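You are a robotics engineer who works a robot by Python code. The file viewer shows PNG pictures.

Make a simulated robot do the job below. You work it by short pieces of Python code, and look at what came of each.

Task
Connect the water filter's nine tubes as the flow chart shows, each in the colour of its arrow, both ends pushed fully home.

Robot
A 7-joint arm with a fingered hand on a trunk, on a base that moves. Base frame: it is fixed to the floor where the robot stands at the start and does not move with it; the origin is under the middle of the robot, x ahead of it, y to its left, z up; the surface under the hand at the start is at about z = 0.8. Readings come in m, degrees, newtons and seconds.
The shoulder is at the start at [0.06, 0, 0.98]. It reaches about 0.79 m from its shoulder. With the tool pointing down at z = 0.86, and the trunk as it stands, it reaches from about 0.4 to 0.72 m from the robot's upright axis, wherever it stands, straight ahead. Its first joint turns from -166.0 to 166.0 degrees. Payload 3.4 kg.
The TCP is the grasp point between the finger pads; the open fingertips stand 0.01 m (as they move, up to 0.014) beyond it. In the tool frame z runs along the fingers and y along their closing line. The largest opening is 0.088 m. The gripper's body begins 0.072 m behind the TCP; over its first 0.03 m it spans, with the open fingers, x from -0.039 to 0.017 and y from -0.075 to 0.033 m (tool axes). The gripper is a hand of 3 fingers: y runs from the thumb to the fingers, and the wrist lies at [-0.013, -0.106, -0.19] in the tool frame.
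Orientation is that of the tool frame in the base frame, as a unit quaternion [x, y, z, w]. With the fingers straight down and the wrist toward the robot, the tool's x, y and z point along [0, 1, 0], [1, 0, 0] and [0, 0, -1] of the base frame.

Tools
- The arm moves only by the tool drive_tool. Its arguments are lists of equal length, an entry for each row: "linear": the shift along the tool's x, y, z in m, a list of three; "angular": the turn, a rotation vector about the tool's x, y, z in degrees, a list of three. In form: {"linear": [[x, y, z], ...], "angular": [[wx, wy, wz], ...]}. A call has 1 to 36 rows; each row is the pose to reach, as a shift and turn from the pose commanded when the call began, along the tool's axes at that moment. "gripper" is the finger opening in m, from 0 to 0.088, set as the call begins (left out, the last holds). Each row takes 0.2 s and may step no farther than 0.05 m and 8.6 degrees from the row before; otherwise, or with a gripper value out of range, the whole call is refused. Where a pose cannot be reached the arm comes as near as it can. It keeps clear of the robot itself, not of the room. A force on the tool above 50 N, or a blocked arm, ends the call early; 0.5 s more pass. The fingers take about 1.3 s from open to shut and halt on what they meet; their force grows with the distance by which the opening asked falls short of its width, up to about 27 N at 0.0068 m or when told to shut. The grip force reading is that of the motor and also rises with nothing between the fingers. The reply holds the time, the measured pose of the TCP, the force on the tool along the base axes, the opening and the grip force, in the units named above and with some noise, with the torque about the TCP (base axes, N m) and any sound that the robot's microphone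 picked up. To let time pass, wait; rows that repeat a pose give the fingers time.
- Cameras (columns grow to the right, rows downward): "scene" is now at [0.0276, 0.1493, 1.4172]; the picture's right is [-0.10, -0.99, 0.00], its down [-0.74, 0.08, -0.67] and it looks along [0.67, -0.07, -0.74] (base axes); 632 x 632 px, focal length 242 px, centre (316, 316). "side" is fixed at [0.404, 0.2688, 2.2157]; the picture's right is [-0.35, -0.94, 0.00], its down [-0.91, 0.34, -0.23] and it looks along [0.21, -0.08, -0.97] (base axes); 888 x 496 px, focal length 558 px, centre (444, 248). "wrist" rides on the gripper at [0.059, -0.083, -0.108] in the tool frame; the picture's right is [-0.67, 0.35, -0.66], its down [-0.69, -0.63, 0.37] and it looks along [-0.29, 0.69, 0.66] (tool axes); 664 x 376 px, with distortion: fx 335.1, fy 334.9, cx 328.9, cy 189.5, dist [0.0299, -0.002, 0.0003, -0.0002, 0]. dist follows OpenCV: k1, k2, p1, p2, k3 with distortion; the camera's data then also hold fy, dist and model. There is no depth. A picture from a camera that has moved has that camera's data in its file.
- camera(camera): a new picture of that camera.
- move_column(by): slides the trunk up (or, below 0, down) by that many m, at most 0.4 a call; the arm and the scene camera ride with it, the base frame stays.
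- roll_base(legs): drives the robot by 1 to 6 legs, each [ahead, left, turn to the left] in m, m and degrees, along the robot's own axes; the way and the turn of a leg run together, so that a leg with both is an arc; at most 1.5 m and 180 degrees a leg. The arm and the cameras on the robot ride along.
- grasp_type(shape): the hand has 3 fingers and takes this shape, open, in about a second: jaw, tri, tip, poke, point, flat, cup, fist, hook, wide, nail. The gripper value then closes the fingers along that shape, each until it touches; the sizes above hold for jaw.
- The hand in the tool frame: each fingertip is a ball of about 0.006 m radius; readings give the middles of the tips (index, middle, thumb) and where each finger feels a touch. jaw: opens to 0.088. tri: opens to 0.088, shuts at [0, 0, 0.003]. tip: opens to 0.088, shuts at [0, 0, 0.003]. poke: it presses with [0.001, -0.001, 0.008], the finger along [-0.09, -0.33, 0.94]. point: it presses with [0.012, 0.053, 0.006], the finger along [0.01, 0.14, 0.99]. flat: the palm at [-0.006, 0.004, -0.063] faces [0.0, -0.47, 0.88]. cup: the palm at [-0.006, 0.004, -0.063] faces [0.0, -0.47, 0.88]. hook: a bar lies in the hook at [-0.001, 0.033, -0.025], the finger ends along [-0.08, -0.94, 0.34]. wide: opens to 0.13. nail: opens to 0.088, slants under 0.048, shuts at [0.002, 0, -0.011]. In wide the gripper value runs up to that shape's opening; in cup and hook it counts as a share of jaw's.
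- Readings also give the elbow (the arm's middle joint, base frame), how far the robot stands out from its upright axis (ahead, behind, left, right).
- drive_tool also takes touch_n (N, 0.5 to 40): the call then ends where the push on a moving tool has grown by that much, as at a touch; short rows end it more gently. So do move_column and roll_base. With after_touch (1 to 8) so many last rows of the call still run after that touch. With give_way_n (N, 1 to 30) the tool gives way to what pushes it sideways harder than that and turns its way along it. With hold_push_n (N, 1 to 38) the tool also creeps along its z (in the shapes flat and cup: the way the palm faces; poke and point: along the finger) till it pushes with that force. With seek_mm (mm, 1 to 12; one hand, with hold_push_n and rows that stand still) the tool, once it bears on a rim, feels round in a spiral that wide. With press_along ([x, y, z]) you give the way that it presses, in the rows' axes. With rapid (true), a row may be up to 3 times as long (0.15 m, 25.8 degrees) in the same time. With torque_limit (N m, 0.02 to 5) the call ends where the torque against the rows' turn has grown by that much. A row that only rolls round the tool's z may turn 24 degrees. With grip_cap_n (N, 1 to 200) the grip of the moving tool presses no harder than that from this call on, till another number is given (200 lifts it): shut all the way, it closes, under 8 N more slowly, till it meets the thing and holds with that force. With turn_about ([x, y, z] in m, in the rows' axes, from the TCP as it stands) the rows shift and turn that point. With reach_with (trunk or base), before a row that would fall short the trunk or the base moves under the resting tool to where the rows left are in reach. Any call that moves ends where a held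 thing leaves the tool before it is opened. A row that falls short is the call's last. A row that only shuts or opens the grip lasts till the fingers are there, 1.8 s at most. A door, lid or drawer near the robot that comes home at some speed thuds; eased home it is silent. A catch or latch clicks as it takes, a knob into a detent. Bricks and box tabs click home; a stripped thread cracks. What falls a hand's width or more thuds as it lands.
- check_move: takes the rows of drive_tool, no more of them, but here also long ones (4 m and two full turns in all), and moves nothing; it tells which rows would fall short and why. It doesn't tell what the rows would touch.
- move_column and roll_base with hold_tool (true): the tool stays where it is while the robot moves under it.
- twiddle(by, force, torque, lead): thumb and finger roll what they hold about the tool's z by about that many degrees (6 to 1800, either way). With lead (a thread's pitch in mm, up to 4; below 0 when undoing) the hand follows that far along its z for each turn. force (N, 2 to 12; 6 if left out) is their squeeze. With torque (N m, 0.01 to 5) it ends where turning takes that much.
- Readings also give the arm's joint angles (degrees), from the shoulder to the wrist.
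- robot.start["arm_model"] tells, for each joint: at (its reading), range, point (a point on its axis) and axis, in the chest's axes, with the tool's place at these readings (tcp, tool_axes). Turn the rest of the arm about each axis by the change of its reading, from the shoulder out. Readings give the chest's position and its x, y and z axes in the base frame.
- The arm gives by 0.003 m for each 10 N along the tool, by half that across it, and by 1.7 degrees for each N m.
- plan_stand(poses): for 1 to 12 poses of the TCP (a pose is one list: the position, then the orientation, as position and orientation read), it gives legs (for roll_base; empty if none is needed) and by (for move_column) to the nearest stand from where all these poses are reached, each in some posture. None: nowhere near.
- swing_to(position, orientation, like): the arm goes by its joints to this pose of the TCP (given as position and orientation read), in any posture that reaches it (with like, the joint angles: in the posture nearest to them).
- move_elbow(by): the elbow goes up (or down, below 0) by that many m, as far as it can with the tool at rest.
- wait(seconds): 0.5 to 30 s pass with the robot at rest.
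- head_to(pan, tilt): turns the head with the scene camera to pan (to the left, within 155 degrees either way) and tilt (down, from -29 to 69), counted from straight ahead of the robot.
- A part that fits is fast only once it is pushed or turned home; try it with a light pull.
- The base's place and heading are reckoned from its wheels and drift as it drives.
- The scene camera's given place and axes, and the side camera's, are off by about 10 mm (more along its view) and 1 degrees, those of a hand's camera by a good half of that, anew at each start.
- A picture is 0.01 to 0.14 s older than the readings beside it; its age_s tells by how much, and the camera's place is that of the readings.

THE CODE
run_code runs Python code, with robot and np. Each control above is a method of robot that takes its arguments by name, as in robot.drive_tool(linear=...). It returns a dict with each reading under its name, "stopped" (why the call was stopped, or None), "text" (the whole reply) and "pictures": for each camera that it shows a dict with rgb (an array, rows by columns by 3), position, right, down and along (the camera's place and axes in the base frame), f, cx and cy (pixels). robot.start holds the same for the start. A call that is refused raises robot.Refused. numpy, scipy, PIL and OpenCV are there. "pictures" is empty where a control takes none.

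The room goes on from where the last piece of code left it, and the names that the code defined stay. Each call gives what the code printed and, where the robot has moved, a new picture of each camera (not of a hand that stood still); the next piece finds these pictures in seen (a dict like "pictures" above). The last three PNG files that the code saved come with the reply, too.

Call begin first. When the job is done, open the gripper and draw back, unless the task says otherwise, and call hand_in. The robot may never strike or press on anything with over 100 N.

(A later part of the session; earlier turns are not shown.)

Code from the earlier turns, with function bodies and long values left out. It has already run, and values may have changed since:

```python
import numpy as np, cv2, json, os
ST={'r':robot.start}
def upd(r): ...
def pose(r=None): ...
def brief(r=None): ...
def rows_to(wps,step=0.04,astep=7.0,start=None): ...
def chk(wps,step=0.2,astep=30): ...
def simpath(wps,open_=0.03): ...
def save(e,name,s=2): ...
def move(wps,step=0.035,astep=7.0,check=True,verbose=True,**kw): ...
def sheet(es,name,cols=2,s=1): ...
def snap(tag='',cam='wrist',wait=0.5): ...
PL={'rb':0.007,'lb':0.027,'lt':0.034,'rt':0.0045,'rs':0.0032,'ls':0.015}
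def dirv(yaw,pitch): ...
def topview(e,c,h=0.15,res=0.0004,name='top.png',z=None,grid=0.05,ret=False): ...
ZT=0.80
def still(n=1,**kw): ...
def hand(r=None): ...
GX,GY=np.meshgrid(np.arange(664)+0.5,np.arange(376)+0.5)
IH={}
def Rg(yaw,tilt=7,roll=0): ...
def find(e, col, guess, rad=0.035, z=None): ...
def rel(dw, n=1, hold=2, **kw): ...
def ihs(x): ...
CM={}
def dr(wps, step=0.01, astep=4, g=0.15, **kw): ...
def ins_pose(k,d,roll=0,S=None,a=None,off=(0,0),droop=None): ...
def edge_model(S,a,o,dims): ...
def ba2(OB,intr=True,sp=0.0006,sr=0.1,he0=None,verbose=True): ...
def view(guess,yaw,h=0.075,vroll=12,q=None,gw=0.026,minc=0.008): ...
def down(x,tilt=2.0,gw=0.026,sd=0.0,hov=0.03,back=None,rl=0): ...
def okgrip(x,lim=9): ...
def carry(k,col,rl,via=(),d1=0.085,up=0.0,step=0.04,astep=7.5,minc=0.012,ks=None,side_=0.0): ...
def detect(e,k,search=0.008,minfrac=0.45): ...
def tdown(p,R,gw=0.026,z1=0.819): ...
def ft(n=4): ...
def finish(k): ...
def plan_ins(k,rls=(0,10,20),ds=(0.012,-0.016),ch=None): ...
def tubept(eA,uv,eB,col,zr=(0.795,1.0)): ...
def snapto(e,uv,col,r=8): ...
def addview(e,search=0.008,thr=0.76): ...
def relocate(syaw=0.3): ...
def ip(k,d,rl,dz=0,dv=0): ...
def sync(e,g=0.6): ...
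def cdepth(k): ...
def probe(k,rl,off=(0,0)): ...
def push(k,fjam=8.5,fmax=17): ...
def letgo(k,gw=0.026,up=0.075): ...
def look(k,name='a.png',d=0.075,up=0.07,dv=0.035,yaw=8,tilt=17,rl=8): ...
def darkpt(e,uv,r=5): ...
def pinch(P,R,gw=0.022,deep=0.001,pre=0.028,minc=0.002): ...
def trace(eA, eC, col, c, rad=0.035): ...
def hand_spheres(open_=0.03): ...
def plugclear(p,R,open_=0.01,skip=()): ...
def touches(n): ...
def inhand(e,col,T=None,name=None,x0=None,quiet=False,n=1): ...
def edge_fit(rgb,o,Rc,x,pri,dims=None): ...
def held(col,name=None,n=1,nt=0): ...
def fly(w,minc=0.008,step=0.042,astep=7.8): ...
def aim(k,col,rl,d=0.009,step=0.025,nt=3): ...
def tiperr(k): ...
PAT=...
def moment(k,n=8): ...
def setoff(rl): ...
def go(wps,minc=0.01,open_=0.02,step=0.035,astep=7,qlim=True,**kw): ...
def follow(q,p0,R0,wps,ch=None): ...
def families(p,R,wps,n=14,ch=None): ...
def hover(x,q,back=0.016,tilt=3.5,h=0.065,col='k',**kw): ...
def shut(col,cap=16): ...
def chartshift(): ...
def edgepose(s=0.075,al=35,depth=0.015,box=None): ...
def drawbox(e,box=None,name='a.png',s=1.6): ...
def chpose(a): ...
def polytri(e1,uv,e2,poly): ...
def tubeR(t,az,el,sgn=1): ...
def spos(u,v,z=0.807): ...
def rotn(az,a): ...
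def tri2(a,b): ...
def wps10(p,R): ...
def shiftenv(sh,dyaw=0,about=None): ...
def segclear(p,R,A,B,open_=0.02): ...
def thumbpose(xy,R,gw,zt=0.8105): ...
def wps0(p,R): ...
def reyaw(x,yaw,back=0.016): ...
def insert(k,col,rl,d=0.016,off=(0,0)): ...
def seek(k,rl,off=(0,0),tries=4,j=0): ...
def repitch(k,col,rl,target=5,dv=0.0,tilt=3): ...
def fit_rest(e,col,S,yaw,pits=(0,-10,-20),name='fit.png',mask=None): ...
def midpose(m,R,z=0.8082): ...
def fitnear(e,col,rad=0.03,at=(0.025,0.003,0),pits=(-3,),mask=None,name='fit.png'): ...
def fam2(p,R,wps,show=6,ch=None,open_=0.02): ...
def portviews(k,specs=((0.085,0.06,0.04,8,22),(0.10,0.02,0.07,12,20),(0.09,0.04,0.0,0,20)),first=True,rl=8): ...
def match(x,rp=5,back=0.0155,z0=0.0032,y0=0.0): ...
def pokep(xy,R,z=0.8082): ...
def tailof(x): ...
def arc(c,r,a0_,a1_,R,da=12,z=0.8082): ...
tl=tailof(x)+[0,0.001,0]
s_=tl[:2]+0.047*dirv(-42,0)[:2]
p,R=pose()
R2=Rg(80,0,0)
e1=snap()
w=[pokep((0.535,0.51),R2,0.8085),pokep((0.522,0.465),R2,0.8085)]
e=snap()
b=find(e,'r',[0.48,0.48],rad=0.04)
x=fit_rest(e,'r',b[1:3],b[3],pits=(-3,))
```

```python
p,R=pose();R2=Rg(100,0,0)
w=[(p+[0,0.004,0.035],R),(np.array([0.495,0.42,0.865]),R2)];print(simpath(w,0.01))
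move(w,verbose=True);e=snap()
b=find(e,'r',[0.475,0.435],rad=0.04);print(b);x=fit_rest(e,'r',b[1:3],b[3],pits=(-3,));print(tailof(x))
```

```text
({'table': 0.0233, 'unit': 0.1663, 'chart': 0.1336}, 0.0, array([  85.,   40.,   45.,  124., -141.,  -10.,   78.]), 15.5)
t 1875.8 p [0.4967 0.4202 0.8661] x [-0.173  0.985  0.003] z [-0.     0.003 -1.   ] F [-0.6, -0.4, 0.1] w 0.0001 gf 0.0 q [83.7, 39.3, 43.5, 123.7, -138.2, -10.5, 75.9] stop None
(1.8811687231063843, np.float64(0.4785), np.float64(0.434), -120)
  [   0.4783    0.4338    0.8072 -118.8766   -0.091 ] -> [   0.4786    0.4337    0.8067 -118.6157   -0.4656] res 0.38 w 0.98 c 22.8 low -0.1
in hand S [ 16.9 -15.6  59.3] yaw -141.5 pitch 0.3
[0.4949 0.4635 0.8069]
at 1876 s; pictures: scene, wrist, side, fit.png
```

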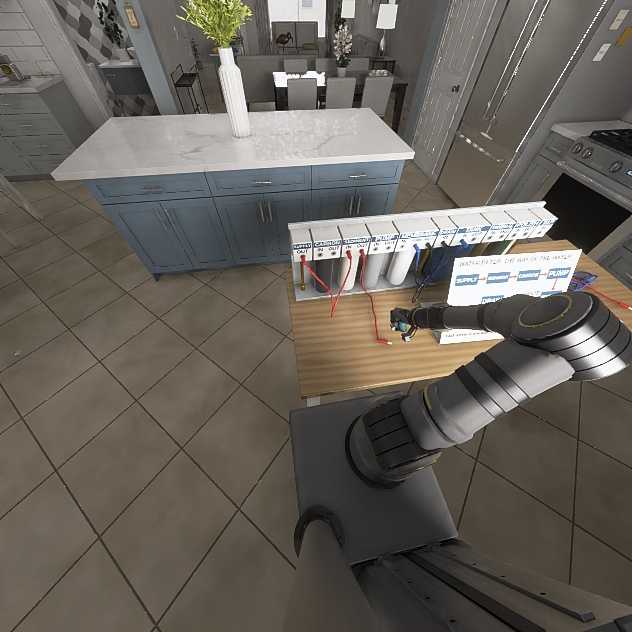

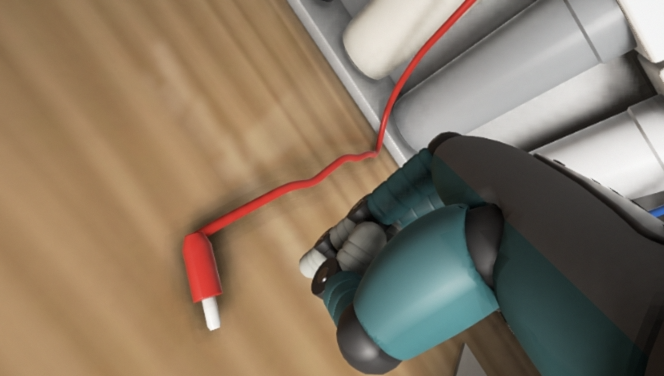

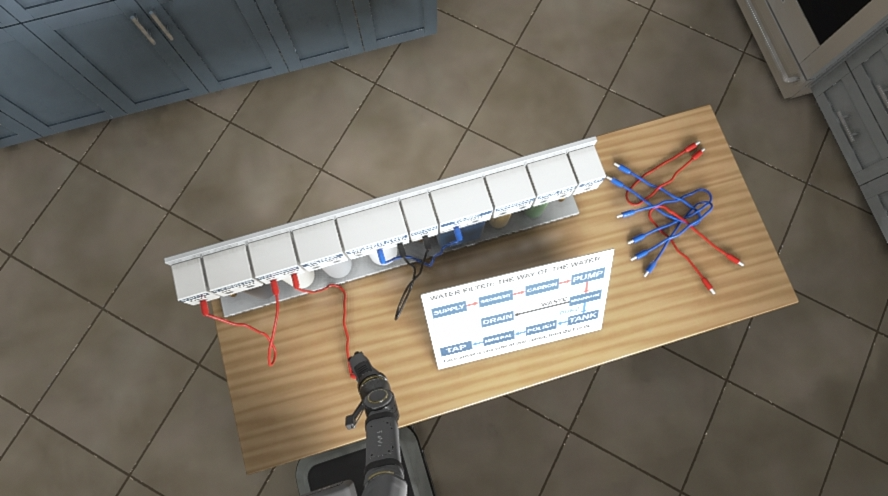

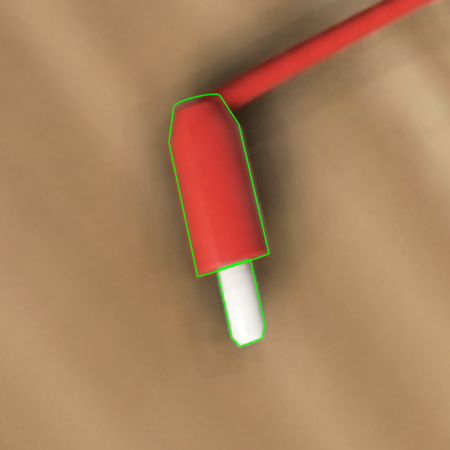

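```python
def wrap(a): return (a+180)%360-180
def sweep(x,col,target,R2,sg=-1,r=0.040,stage=55,maxn=5):
    outs=[]
    for i in range(maxn):
        d=(sg*(target-x[3]))%360
        if d<10 or d>330: break
        d=min(d,stage);tl=tailof(x);s_=tl[:2]+(r+0.002)*dirv(x[3]-sg*24,0)[:2];p,R=pose()
        tp=p+R@np.array([0.002,0,0.002]);a_=wrap(np.degrees(np.arctan2(*(tp-tl)[[1,0]]))-x[3])*sg;rr=np.linalg.norm((tp-tl)[:2])
        if not(p[2]<0.815 and -40<a_<-8 and 0.03<rr<0.055):
            move([(np.r_[p[:2],max(p[2],0.832)],R),pokep(s_,R2,0.83)],verbose=False);move([pokep(s_,R2,0.8165)],verbose=False);move([pokep(s_,R2)],step=0.004,verbose=False,touch_n=3)
        w=arc(tl,r,x[3]-sg*14,x[3]+sg*(d-13),R2);s=simpath(w,0.01);assert s[1]<0.002 and min(s[0].values())>0.002,s
        r_=move(w,step=0.01,verbose=False);e=snap();outs.append(e)
        b=find(e,col,tl[:2]+0.034*dirv(x[3]+sg*d,0)[:2],rad=0.018);x=fit_rest(e,col,b[1:3],b[3],pits=(-3,));print('  tail',tailof(x),'score %.2f'%b[0])
        if b[0]<1.3: break
    if outs: sheet(outs,'a.png',2)
    return x
x=sweep(x,'r',85,Rg(100,0,0));brief()
```

```text
[   0.4661    0.4617    0.8064 -166.1519    2.8282] -> [   0.4665    0.4617    0.8064 -164.9929   -1.1908] res 0.34 w 0.87 c 23.4 low -0.4
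in hand S [12.7 11.2  5.5] yaw -95.1 pitch 1.4
  tail [0.4993 0.4705 0.8071] score 1.71
  [  0.4745   0.5054   0.8074 164.4315   2.8788] -> [  0.4749   0.5053   0.8073 164.3095  -0.6078] res 0.23 w 0.96 c 16.3 low 0.5
in hand S [17.2 12.3  1.9] yaw -64.3 pitch 0.8
  tail [0.5076 0.4961 0.8076] score 1.68
  [  0.4911   0.5426   0.8063 159.1799  23.8729] -> [  0.4915   0.5419   0.807  148.8848  -1.7414] res 0.26 w 0.88 c 16.4 low 0.2
in hand S [13.   8.3  2.5] yaw -48.9 pitch 1.4
  tail [0.5206 0.5243 0.808 ] score 1.35
  [  0.5158   0.5787   0.8075 153.7511  28.3893] -> [  0.517    0.5778   0.8072 140.8596  -0.7435] res 0.18 w 0.92 c 13.1 low 0.4
in hand S [14.7  7.9  3.2] yaw -40.8 pitch 0.9
  tail [0.5433 0.5563 0.8077] score 1.35
  [  0.5466   0.6062   0.8059 159.0535  38.2399] -> [  0.5339   0.6104   0.8197 153.2039  31.8291] res 0.58 w 0.65 c 50.9 low -0.4
in hand S [16.4 -0.3 -8.7] yaw -53.4 pitch -31.8
  tail [0.5597 0.5974 0.8017] score 0.89
t 1894.6 p [0.537  0.5949 0.8119] x [-0.173  0.985 -0.004] z [-0.004 -0.005 -1.   ] F [0.3, 0.2, 0.6] w 0.0001 gf 0.0 q [75.8, 73.6, 62.1, 132.1, -137.8, 37.1, 70.7] stop None
at 1895 s; pictures: scene, wrist, side, fit.png, a.png
```

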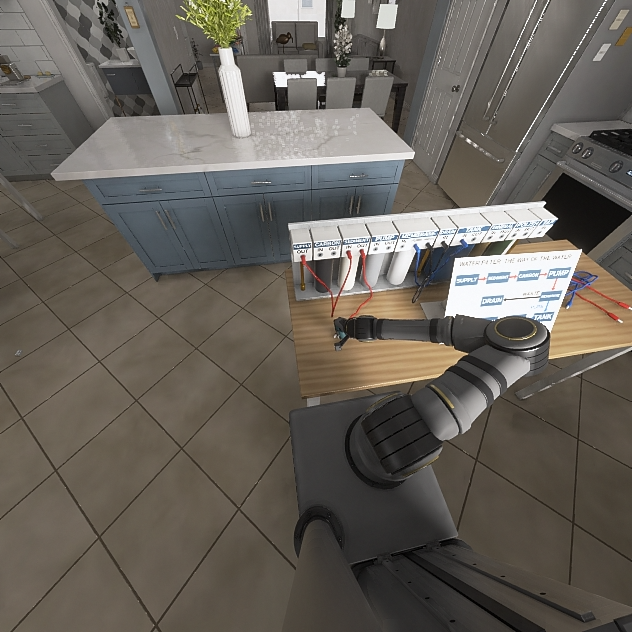

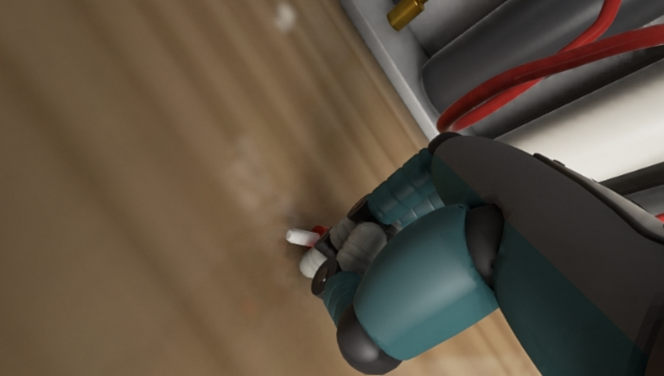

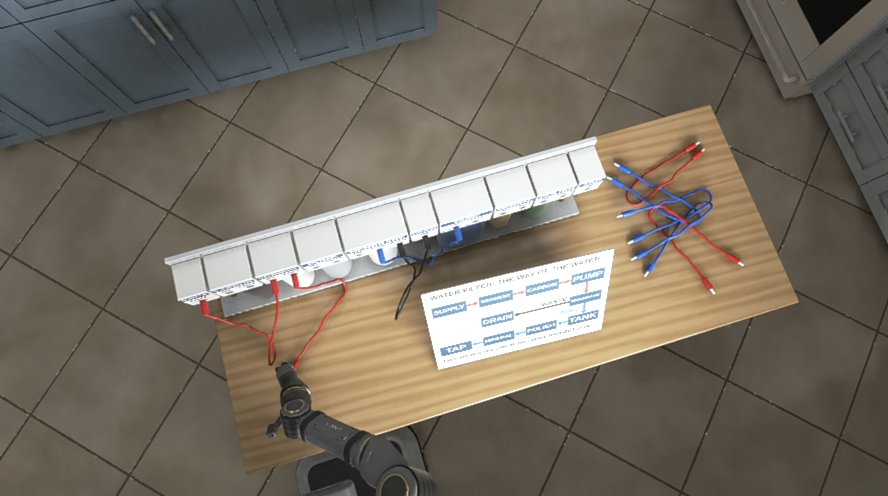

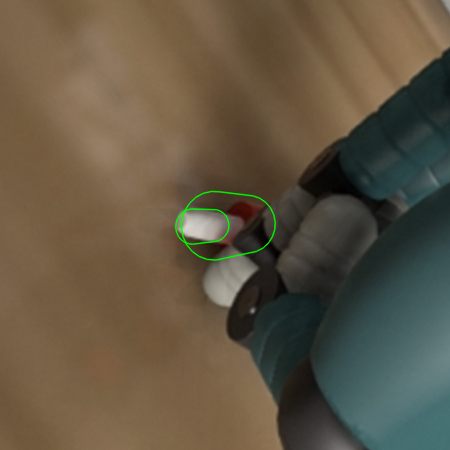

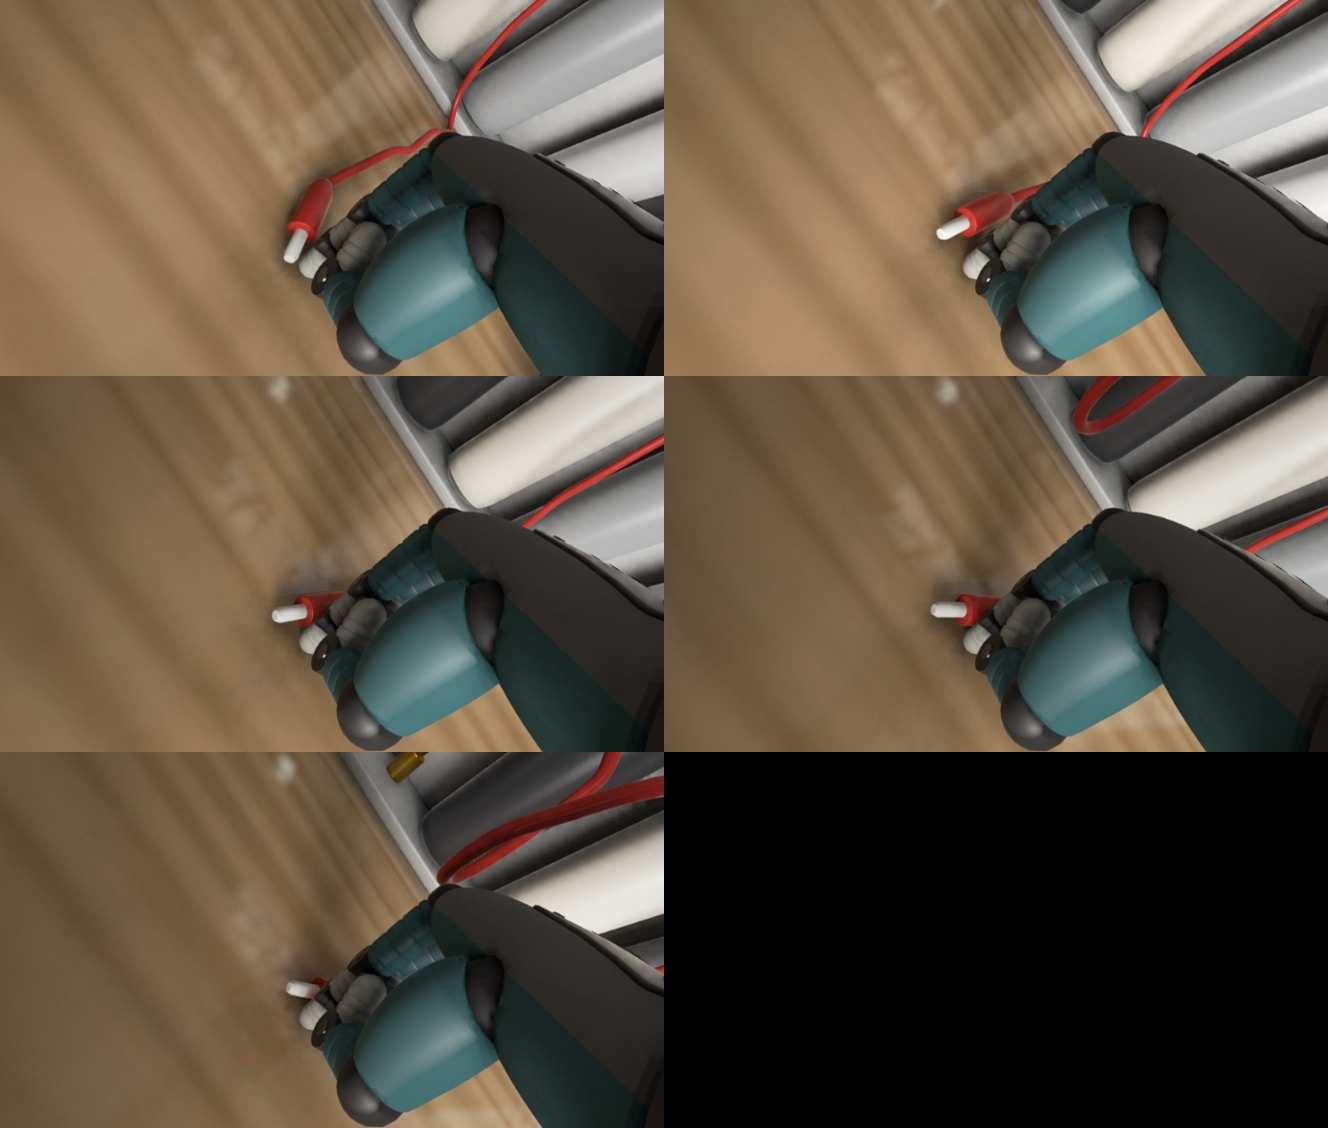

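```python
p,R=pose();R2=Rg(120,0,0)
w=[(p+[-0.015,-0.008,0.004],R),(p+[-0.02,-0.015,0.03],R),(np.array([0.525,0.56,0.85]),R2)];print(simpath(w,0.01))
move(w,verbose=True);e=snap()
b=find(e,'r',[0.545,0.612],rad=0.03);print(b);x=fit_rest(e,'r',b[1:3],b[3],pits=(-3,));print(tailof(x))
```

```text
({'table': 0.0108, 'unit': 0.1645, 'chart': 0.2152}, 0.0001, array([  65.,   40.,   44.,  129., -110.,   -7.,   46.]), 8.9)
t 1896.1 p [0.5254 0.5581 0.8479] x [-0.5    0.866 -0.002] z [ 0.002 -0.001 -1.   ] F [-1.2, 0.2, 0.5] w 0.0001 gf 0.1 q [65.2, 40.9, 43.8, 128.7, -111.3, -6.7, 46.7] stop None
(1.7870903015136719, np.float64(0.549), np.float64(0.6000000000000001), 132)
  [  0.5475   0.6007   0.8077 133.1572   0.3081] -> [  0.5487   0.601    0.8063 131.4316  -2.1779] res 0.36 w 0.95 c 26.9 low -0.5
in hand S [25.2 41.8 40.9] yaw -11.5 pitch 2.0
[0.5711 0.5755 0.8076]
at 1897 s; pictures: scene, wrist, side, fit.png
```

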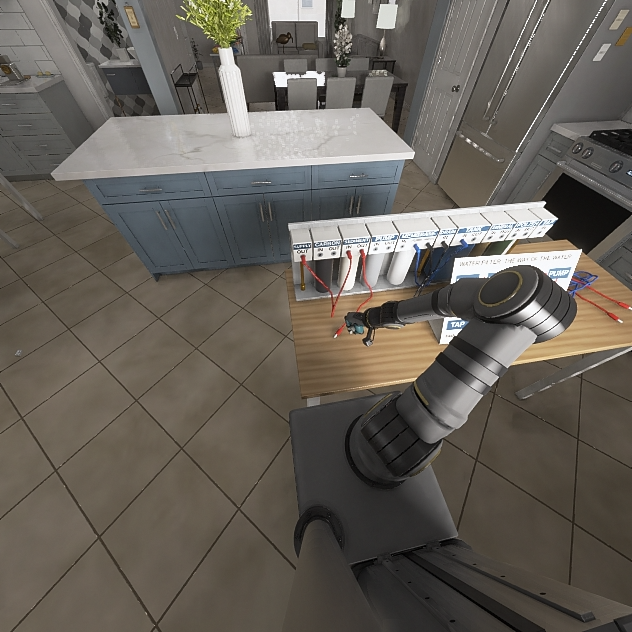

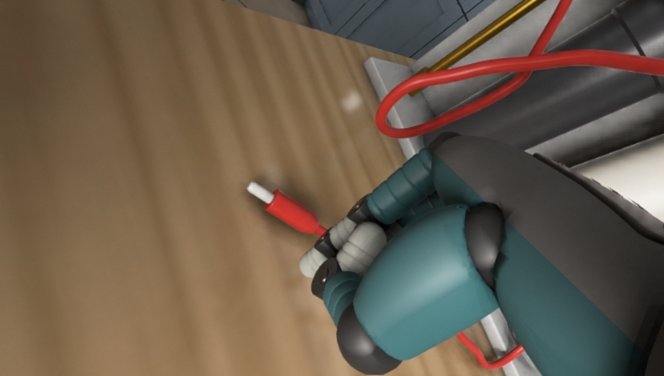

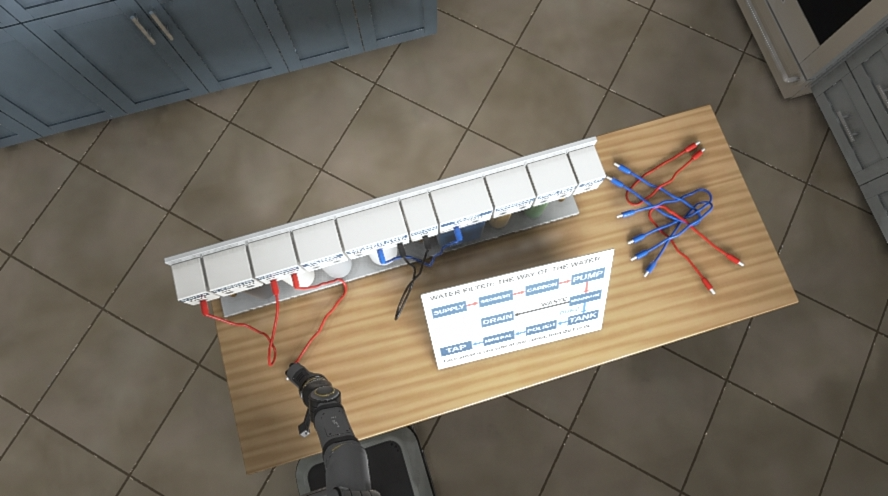

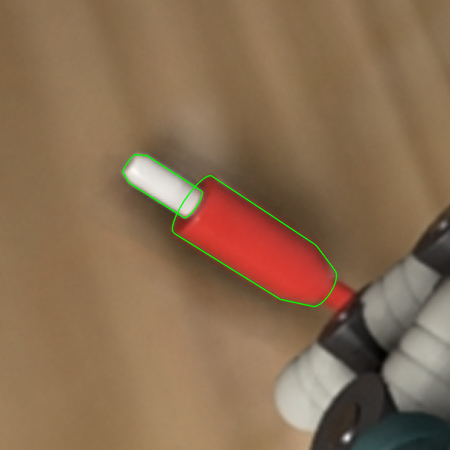

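```python
rel([-0.01,-0.01,0.01],1,0);upd(robot.grasp_type(shape='jaw'));still(4,gripper=0.024)
e=snap();x=fit_rest(e,'r',x[:2],x[3],pits=(-3,))
def downm(x,col,rp=4.5,back=0.0155,gw=0.024,hov=0.03,yaw=None):
    # lower astride a resting plug, matched to its pitch; returns the refit
    x=np.array(x,float);flat=x[4]>-5
    if flat: x[4]=0;x[2]=ZT+0.0068
    if yaw is not None: x[:3]=x[:3]-dirv(x[3],x[4])*back+dirv(yaw,x[4])*back;x[3]=yaw
    p2,R2=match(x,rp,back);p2[2]=max(p2[2],0.8105)
    w=[(p2+[0,0,hov],R2),(p2+[0,0,0.005],R2)];s=simpath(w,gw);assert s[1]<0.002 and min(s[0].values())>0.002,s
    r=move(w,gripper=gw,step=0.022,verbose=False);assert not r['stopped']
    lin,ang=rows_to([(p2-[0,0,0.002 if flat else 0],R2)],0.0015,4);r=upd(robot.drive_tool(linear=lin,angular=ang,touch_n=2.5))
    if r['stopped']: rel([0,0,0.0005],1,0)
    e=snap();print('down z %.4f'%pose()[0][2],'q',ST['r']['joint angles'],'touch',r.get('touch'))
    return fit_rest(e,col,x[:2],x[3],pits=(x[4],),mask=GX<352)
x=downm(x,'r')
IH['S']=np.array([0.016,-0.001,0.004]);IH['a']=np.array([0.998,0,0.06]);setoff(12);p,R=pose()
wB=[(p+[-0.012,-0.012,0.012],R),(np.array([0.525,0.545,0.84]),Rg(80,3,0)),(np.array([0.53,0.53,0.95]),Rg(45,3,0)),(np.array([0.57,0.56,1.07]),Rg(10,3,6)),ip(1,0.05,12,0.025,-0.01),ip(1,0.02,12)]
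print(simpath(wB,0.01));print(chk(wB+[ip(1,-0.021,12)])[:300])
```

```text
[  0.5475   0.6009   0.8077 133.0527  -0.1628] -> [  0.5487   0.6013   0.8063 131.1849  -2.7613] res 0.27 w 0.94 c 22.6 low -0.5
in hand S [30.1 55.8 50.7] yaw -11.2 pitch 2.7
down z 0.8120 q [42.2, 47.9, 26.1, 113.2, -124.7, -20.5, 60.0] touch None
  [  0.5468   0.6014   0.8087 139.7412   6.9734] -> [  0.5482   0.6016   0.8067 131.2531  -2.3536] res 0.35 w 0.94 c 21.0 low -0.1
in hand S [15.9  0.2  6.5] yaw 0.2 pitch 7.0
({'table': 0.0182, 'unit': 0.0388, 'chart': 0.1885}, 0.0002, array([ 26.,  67.,  82.,  65., -88., 105., 126.]), 7.4)
every row is in reach
fingertips at the last pose, as now bent (base frame): [[0.729, 0.603, 1.019], [0.715, 0.604, 1.019], [0.726, 0.639, 1.028]]
at 1905 s; pictures: scene, wrist, side, fit.png
```

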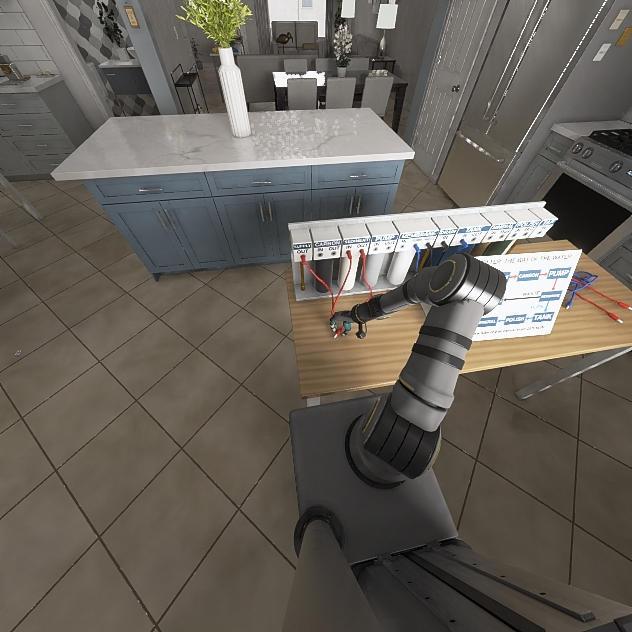

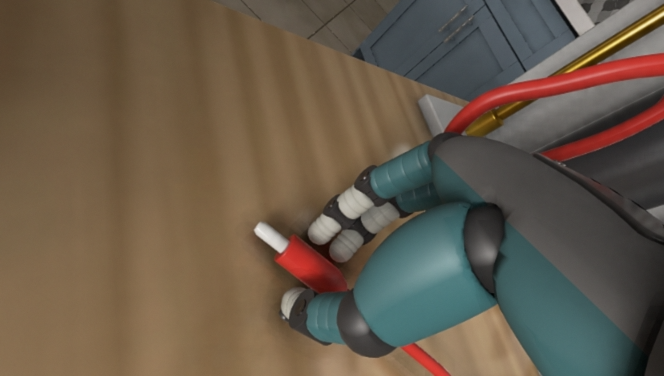

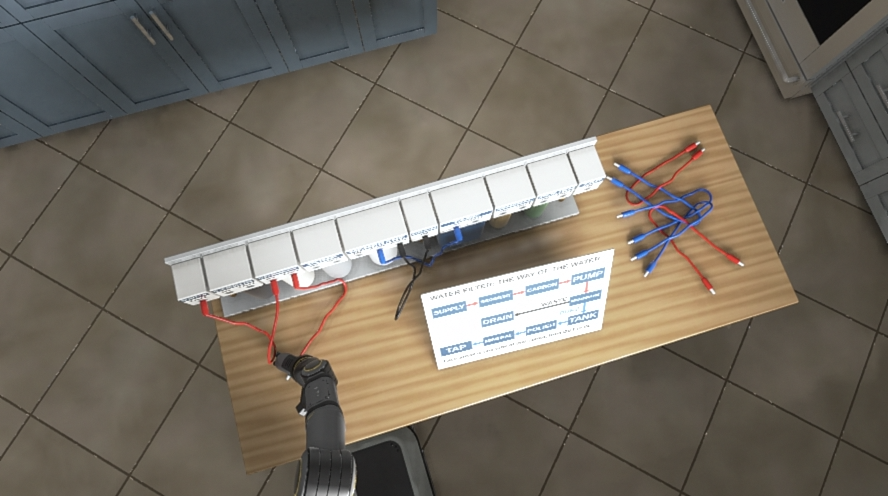

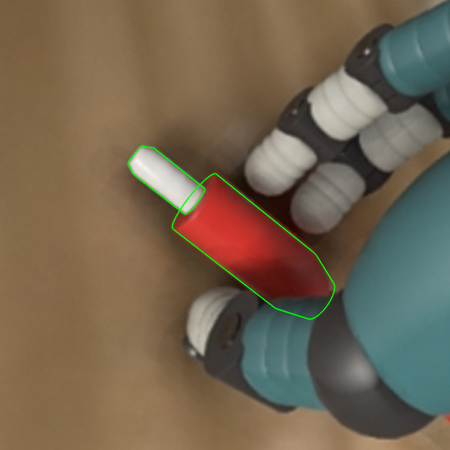

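```python
def touchdown(dz=0.003):
    p,R=pose();lin,ang=rows_to([(p-[0,0,dz],R)],0.001,4);r=upd(robot.drive_tool(linear=lin,angular=ang,touch_n=2.0))
    if r['stopped']: rel([0,0,0.0004],1,0)
    print('z %.4f'%pose()[0][2],r['stopped'] and 'touch')
touchdown();xi=shut('r');hand()
z0=lambda xi:1000*(xi[2]-np.tan(np.radians(xi[4]))*xi[0])
if okgrip(xi) and 1.5<z0(xi)<4.6:
    p,R=pose();setoff(12)
    wB=[(p+[-0.012,-0.012,0.012],R),(np.array([0.525,0.545,0.84]),Rg(80,3,0)),(np.array([0.53,0.53,0.95]),Rg(45,3,0)),(np.array([0.57,0.56,1.07]),Rg(10,3,6)),ip(1,0.05,12,0.025,-0.01),ip(1,0.02,12)]
    fly(wB);xi,e=held('r','ih.png',1,1);CM['c']=e['tp'];brief()
```

```text
z 0.8112 touch
  ih tip [30.8 -2.6  3.3] yaw 1.0 pitch 0.5 z0 3.0 Sx 15.8 ty -3.3 y0 -3.1 zt 3.1 res 0.52 w 0.93
w 0.0045 gf 15.9 tips [[0.0011, 0.0069, 0.0041], [-0.0088, 0.0063, 0.0028], [-0.0006, -0.0128, 0.0028]] touch [[0.0006, 0.0032, 0.0044], [-0.0073, 0.0047, 0.0032], [-0.0006, -0.0105, 0.0023]] stop None snd []
GRIP DOUBTFUL
at 1910 s; pictures: scene, wrist, side, ih.png
```

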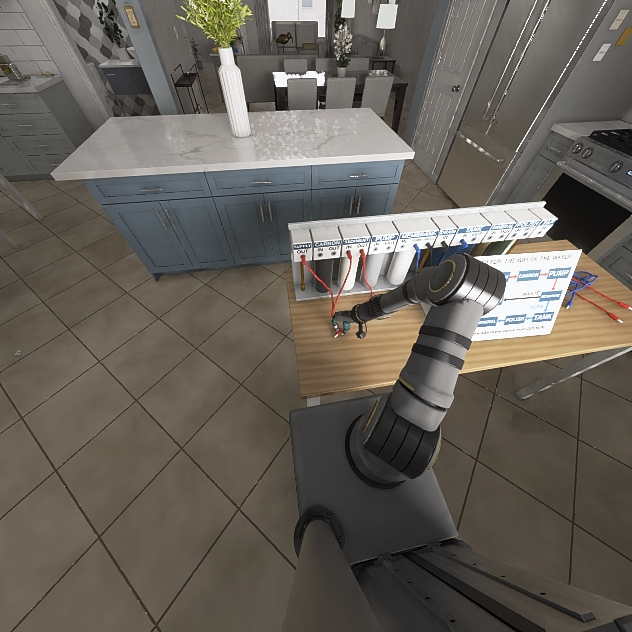

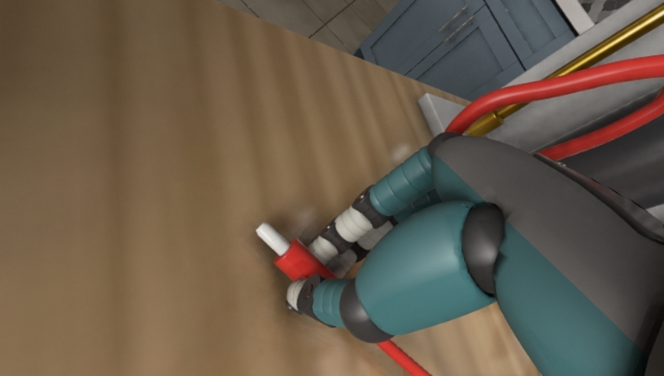

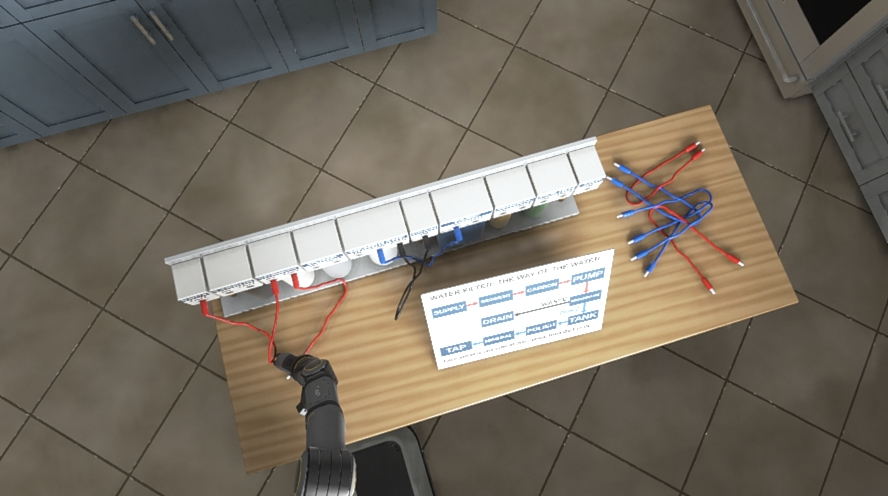

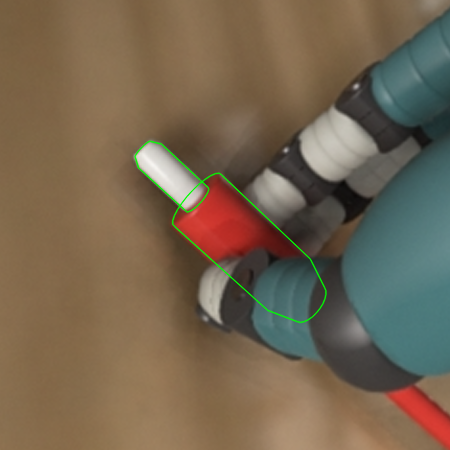

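```python
still(2,gripper=0.022);rel([0,0,0.0008],1,2);brief();hand()
xi=shut('r');hand();print(okgrip(xi),z0(xi))
```

```text
t 1912.0 p [0.559  0.5875 0.8106] x [-0.659  0.747  0.083] z [-0.059  0.059 -0.997] F [-0.7, 0.1, -0.1] w 0.0224 gf 0.1 q [42.0, 47.9, 25.9, 113.1, -124.6, -20.6, 59.9] stop None
w 0.0224 gf 0.1 tips [[0.0052, 0.017, 0.0024], [-0.0087, 0.0165, 0.0027], [0.0004, -0.0175, 0.0026]] touch None stop None snd []
  ih tip [30.1  1.4  8.3] yaw 2.3 pitch 5.1 z0 5.6 Sx 15.2 ty -0.7 y0 -0.0 zt 3.7 res 0.26 w 0.94
w 0.0068 gf 15.9 tips [[0.0053, 0.0099, 0.0038], [-0.0086, 0.01, 0.0043], [-0.0004, -0.0102, 0.0013]] touch [[0.005, 0.0066, 0.0041], [-0.0091, 0.0068, 0.0038], [-0.0005, -0.0068, 0.0031]] stop None snd []
True 5.628304515571204
at 1915 s; pictures: scene, wrist, side, ih.png
```

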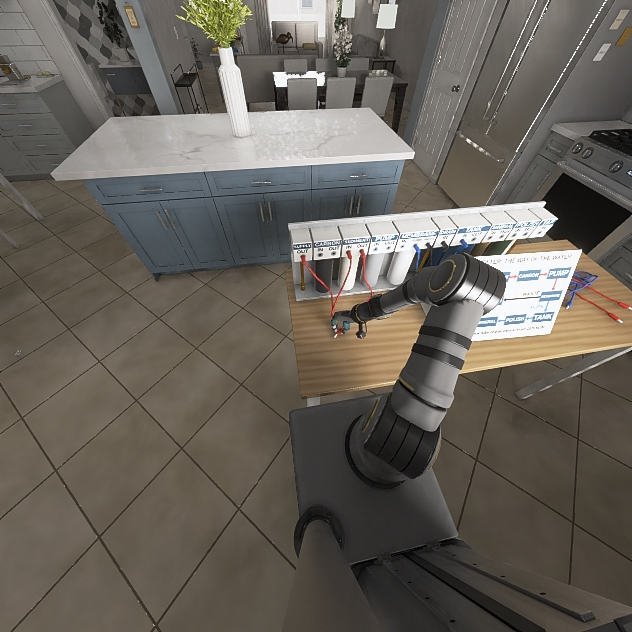

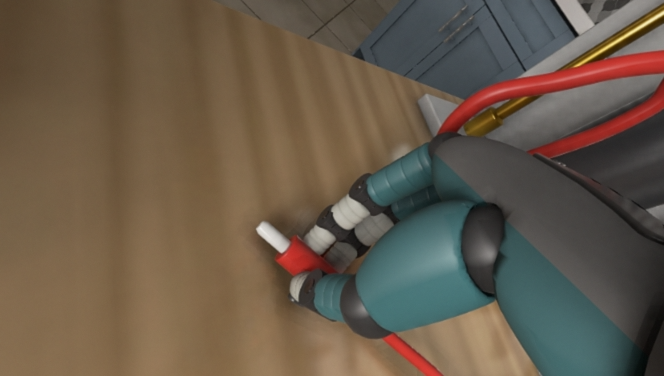

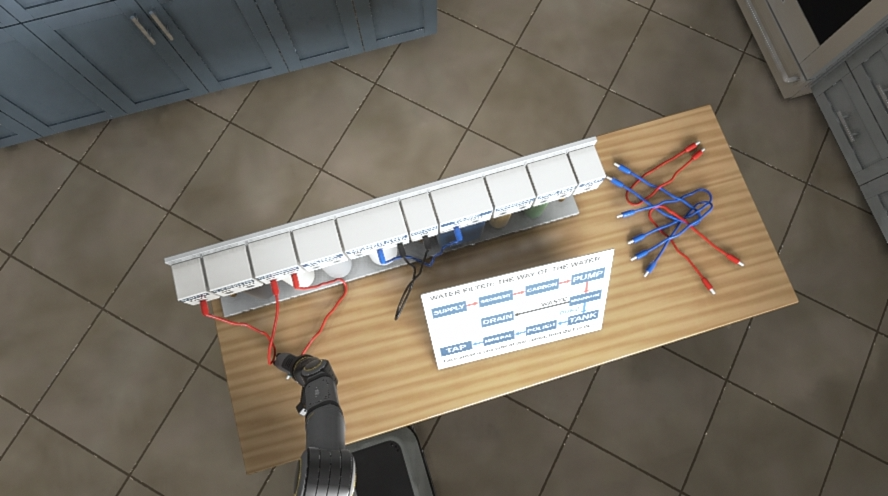

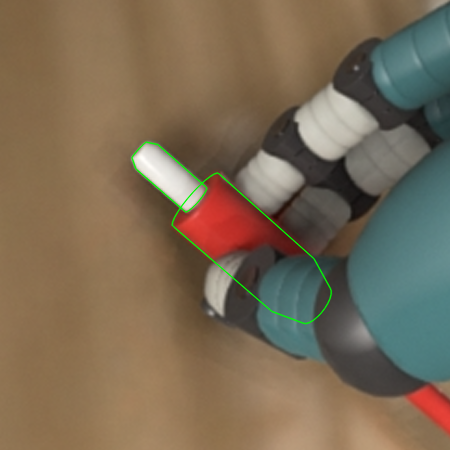

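```python
still(2,gripper=0.016);rel([0,0,-0.0009],1,2);brief();hand()
xi=shut('r');hand();print(okgrip(xi),z0(xi))
```

```text
t 1916.6 p [0.5591 0.5891 0.8099] x [-0.659  0.747  0.082] z [-0.056  0.06  -0.997] F [-0.3, 0.6, 0.7] w 0.0173 gf 0.1 q [42.1, 48.2, 26.0, 113.0, -124.5, -20.5, 59.7] stop None
w 0.0173 gf 0.1 tips [[0.0047, 0.0142, 0.0032], [-0.0089, 0.014, 0.0027], [0.0003, -0.0149, 0.0019]] touch [None, [-0.0128, 0.0115, 0.0081], None] stop None snd []
  ih tip [29.2  1.7  7.2] yaw 3.6 pitch 6.7 z0 3.7 Sx 14.4 ty 0.7 y0 -0.4 zt 3.1 res 0.24 w 0.92
w 0.0073 gf 16.0 tips [[0.0038, 0.0096, 0.0044], [-0.0097, 0.0101, 0.0032], [0.0002, -0.0105, 0.0035]] touch [[0.0044, 0.0062, 0.0034], [-0.0093, 0.0063, 0.0032], [0.0009, -0.007, 0.0025]] stop None snd []
True 3.7373539147280455
at 1920 s; pictures: scene, wrist, side, ih.png
```

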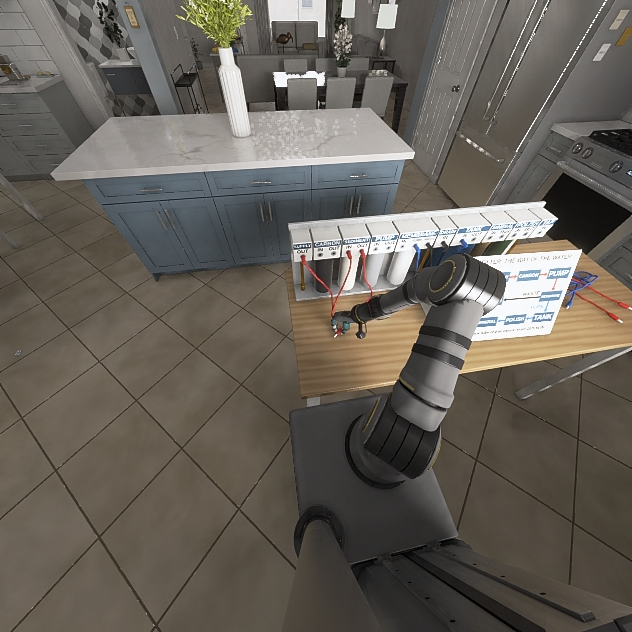

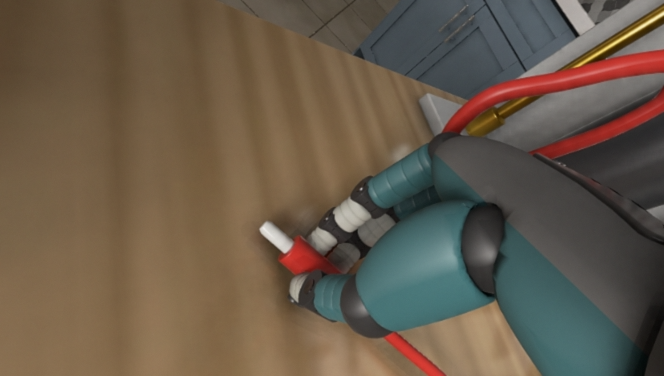

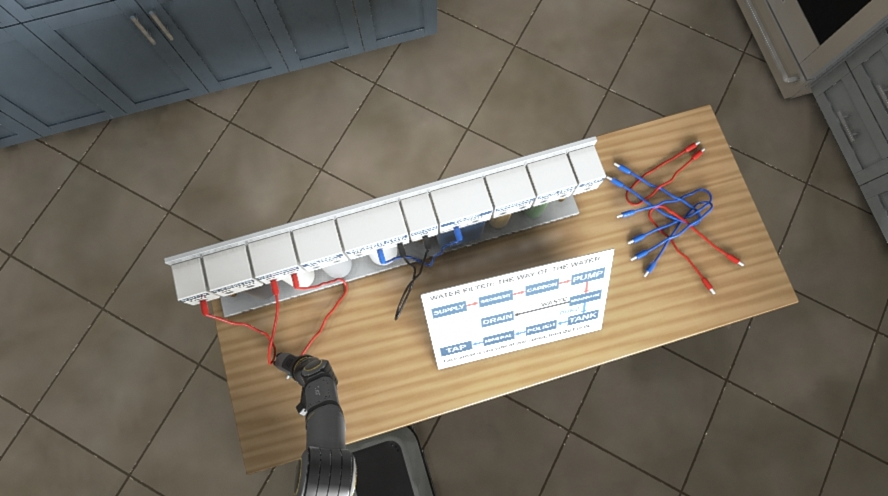

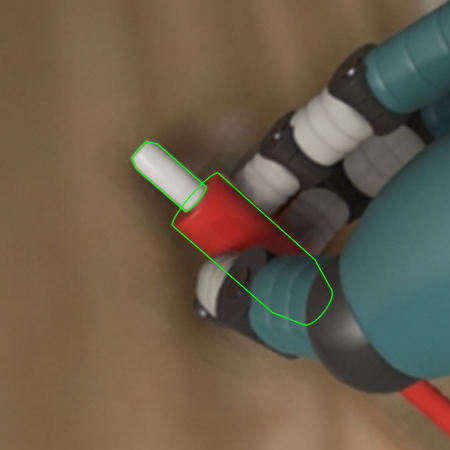

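```python
p,R=pose();setoff(12)
wB=[(p+[-0.012,-0.012,0.012],R),(np.array([0.525,0.545,0.84]),Rg(80,3,0)),(np.array([0.53,0.53,0.95]),Rg(45,3,0)),(np.array([0.57,0.56,1.07]),Rg(10,3,6)),ip(1,0.05,12,0.025,-0.01),ip(1,0.02,12)]
fly(wB);xi,e=held('r','ih.png',1,1);CM['c']=e['tp'];brief()
```

```text
({'table': 0.0161, 'unit': 0.0369, 'chart': 0.1873}, 0.0002, array([ 30.,  66.,  83.,  72., -90., 102., 128.]), 7.4)
  ih tip [30.2  0.4  4.3] yaw 0.7 pitch 0.8 z0 3.9 Sx 15.2 ty 0.6 y0 0.2 zt 2.9 res 0.26 w 0.90
t 1926.9 p [0.6856 0.6232 1.0274] x [ 0.991 -0.016  0.131] z [ 0.131  0.204 -0.97 ] F [0.1, -0.2, -0.6] w 0.0073 gf 16.2 q [29.1, 59.7, 74.9, 72.0, -81.1, 96.0, 127.5] stop None
at 1927 s; pictures: scene, wrist, side, ih.png
```

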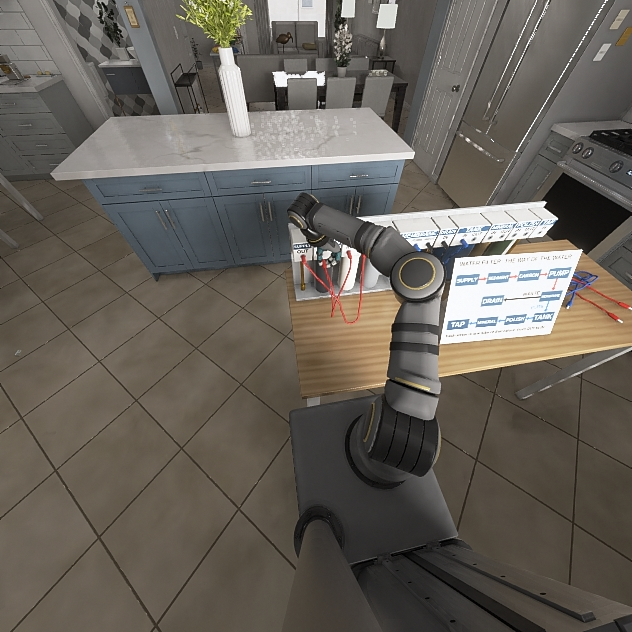

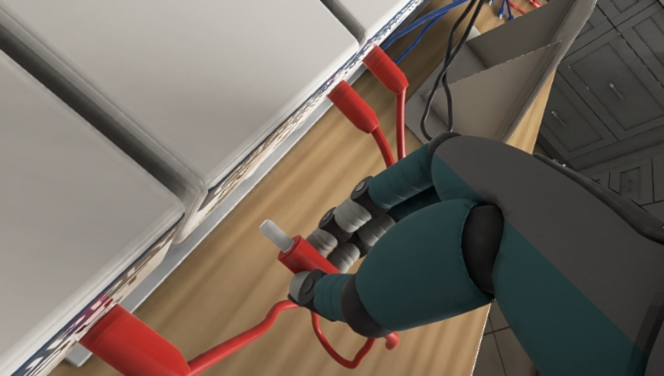

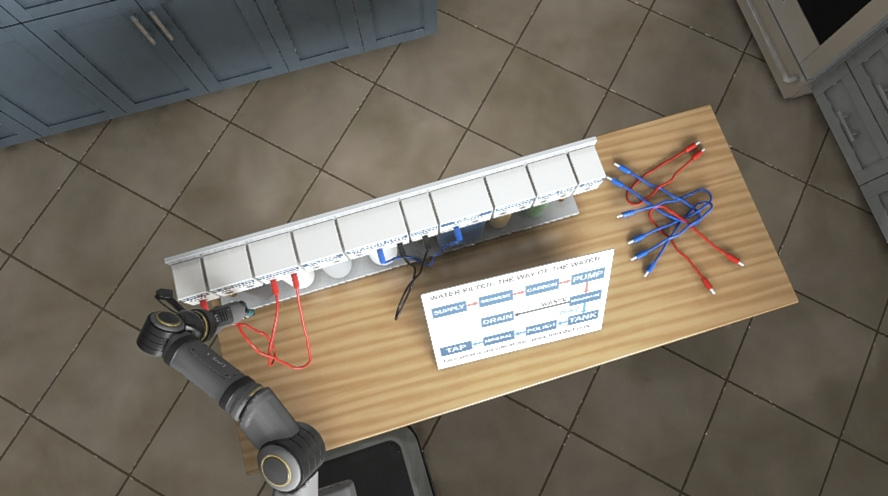

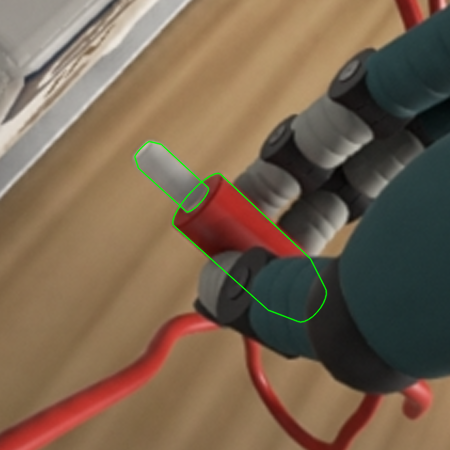

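```python
r_=insert(1,'r',12,d=0.016,off=(0,0));print(r_)
```

```text
ih tip [30.  -0.3  2.6] yaw -0.4 pitch -2.2 z0 3.7 Sx 15.0 ty -0.6 y0 0.1 zt 2.7 res 0.21 w 0.91
  sync [0.5 0.5 0.3]
  clear at home {'table': 0.2197, 'unit': -0.0001, 'chart': 0.3513} every row is in reach
felt tip [ 1.  -1.3  2.5] F [-1.9  0.3 -0.6] gf 16.2 heard None tx [4.1, -8.6, 0.2] 
 on tip [0.2 0.  3.2] F [-4.  -0.1 -1. ] gf 15.6 heard None tx [3.7, -8.6, 0.3] 
  depth 2.1 F -4.0
  try 0 off [0. 0.] err [0.5 1.3] depth 0.5 / 0.2 F 4.0
felt tip [ 1.2 -0.4  0.8] F [-1.4 -0.3 -0.1] gf 15.9 heard None tx [4.2, -9.7, -0.8] 
 on tip [ 1.5 -1.6  1.3] F [-3.5  0.6 -0.6] gf 15.9 heard None tx [4.1, -8.9, -0.9] 
  depth 2.5 F -3.5
  try 1 off [-0.4 -1.1] err [-0.7 -0.6] depth 1.1 / 0.7 F 3.8
felt tip [ 0.4 -0.7  3.8] F [-1.  -0.3 -0.2] gf 16.2 heard None tx [4.0, -9.0, -0.5] 
 on tip [ 0.9 -0.4  3.8] F [-2.5 -0.4  0. ] gf 16.1 heard None tx [4.2, -9.5, 0.3] 
  depth 1.6 F -2.5
  try 2 off [-0.1  1. ] err [0.1 2.2] depth 0.6 / 0.4 F 2.8
felt tip [ 1.  -2.6  1.4] F [-1.3  0.1 -0.4] gf 16.5 heard None tx [5.0, -8.6, -1.1] 
 on tip [ 0.3 -1.7  1.2] F [-3.9  0.1 -0.8] gf 15.7 heard None tx [4.2, -9.5, -0.2] 
  depth 2.2 F -3.9
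  try 3 off [-2. -1.] err [-1.4 -1.2] depth 0.6 / 0.3 F 3.9
False [-0.0023  0.    ]
miss
at 1959 s; pictures: scene, wrist, side, ih.png
```

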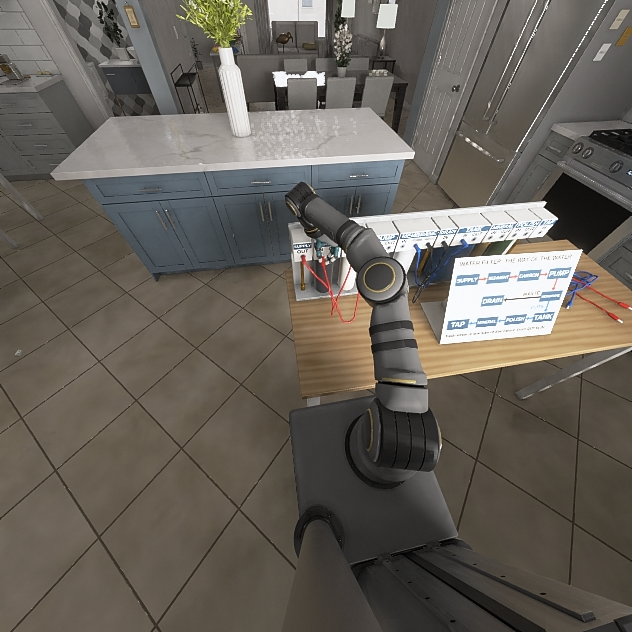

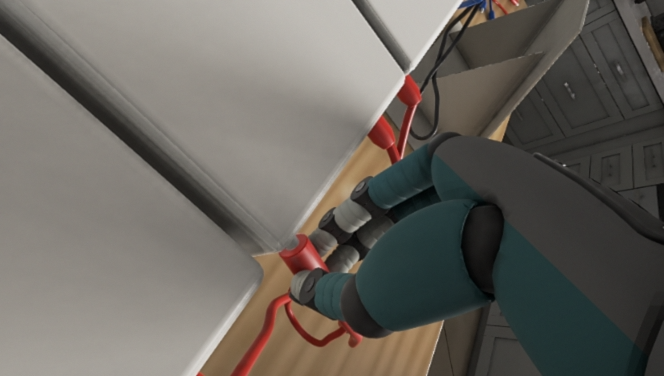

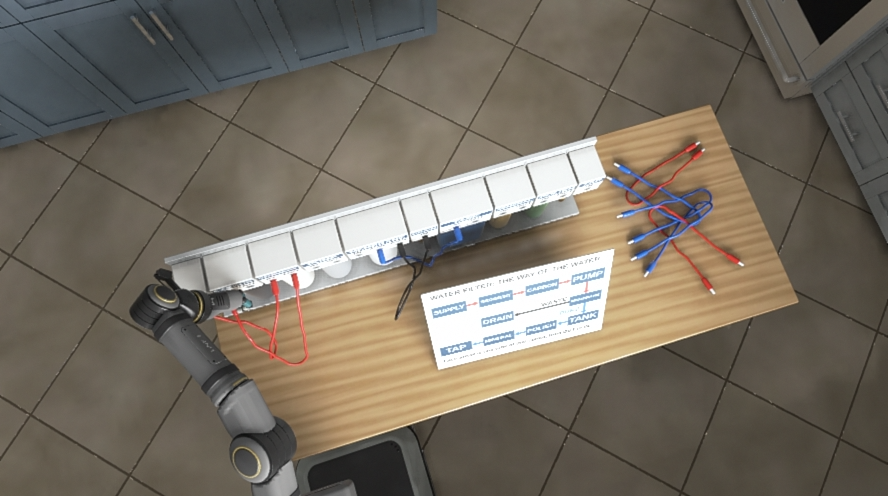

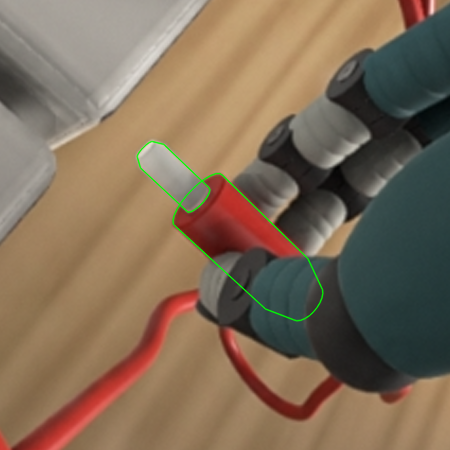

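```python
x_old=IH['x'].copy()
dr(ins_pose(1,0.017,12),step=0.02,g=0);xi,e=held('r','ih.png',1,1);CM['c']=e['tp'];print(ihs(x_old));print(PAT)
```

```text
ih tip [29.6  0.2 -4.1] yaw 0.7 pitch -18.9 z0 6.0 Sx 15.4 ty 6.2 y0 0.1 zt 4.2 res 0.31 w 0.92
tip [30.2  0.   2.9] yaw 0.2 pitch -1.5 z0 3.7 Sx 15.2
[(0, 0), (0, 0.0018), (-0.0018, 0), (0.0018, 0), (0, -0.0018), (0.0018, 0.0018), (-0.0018, 0.0018), (-0.0018, -0.0018), (0.0018, -0.0018)]
at 1961 s; pictures: scene, wrist, side, ih.png
```

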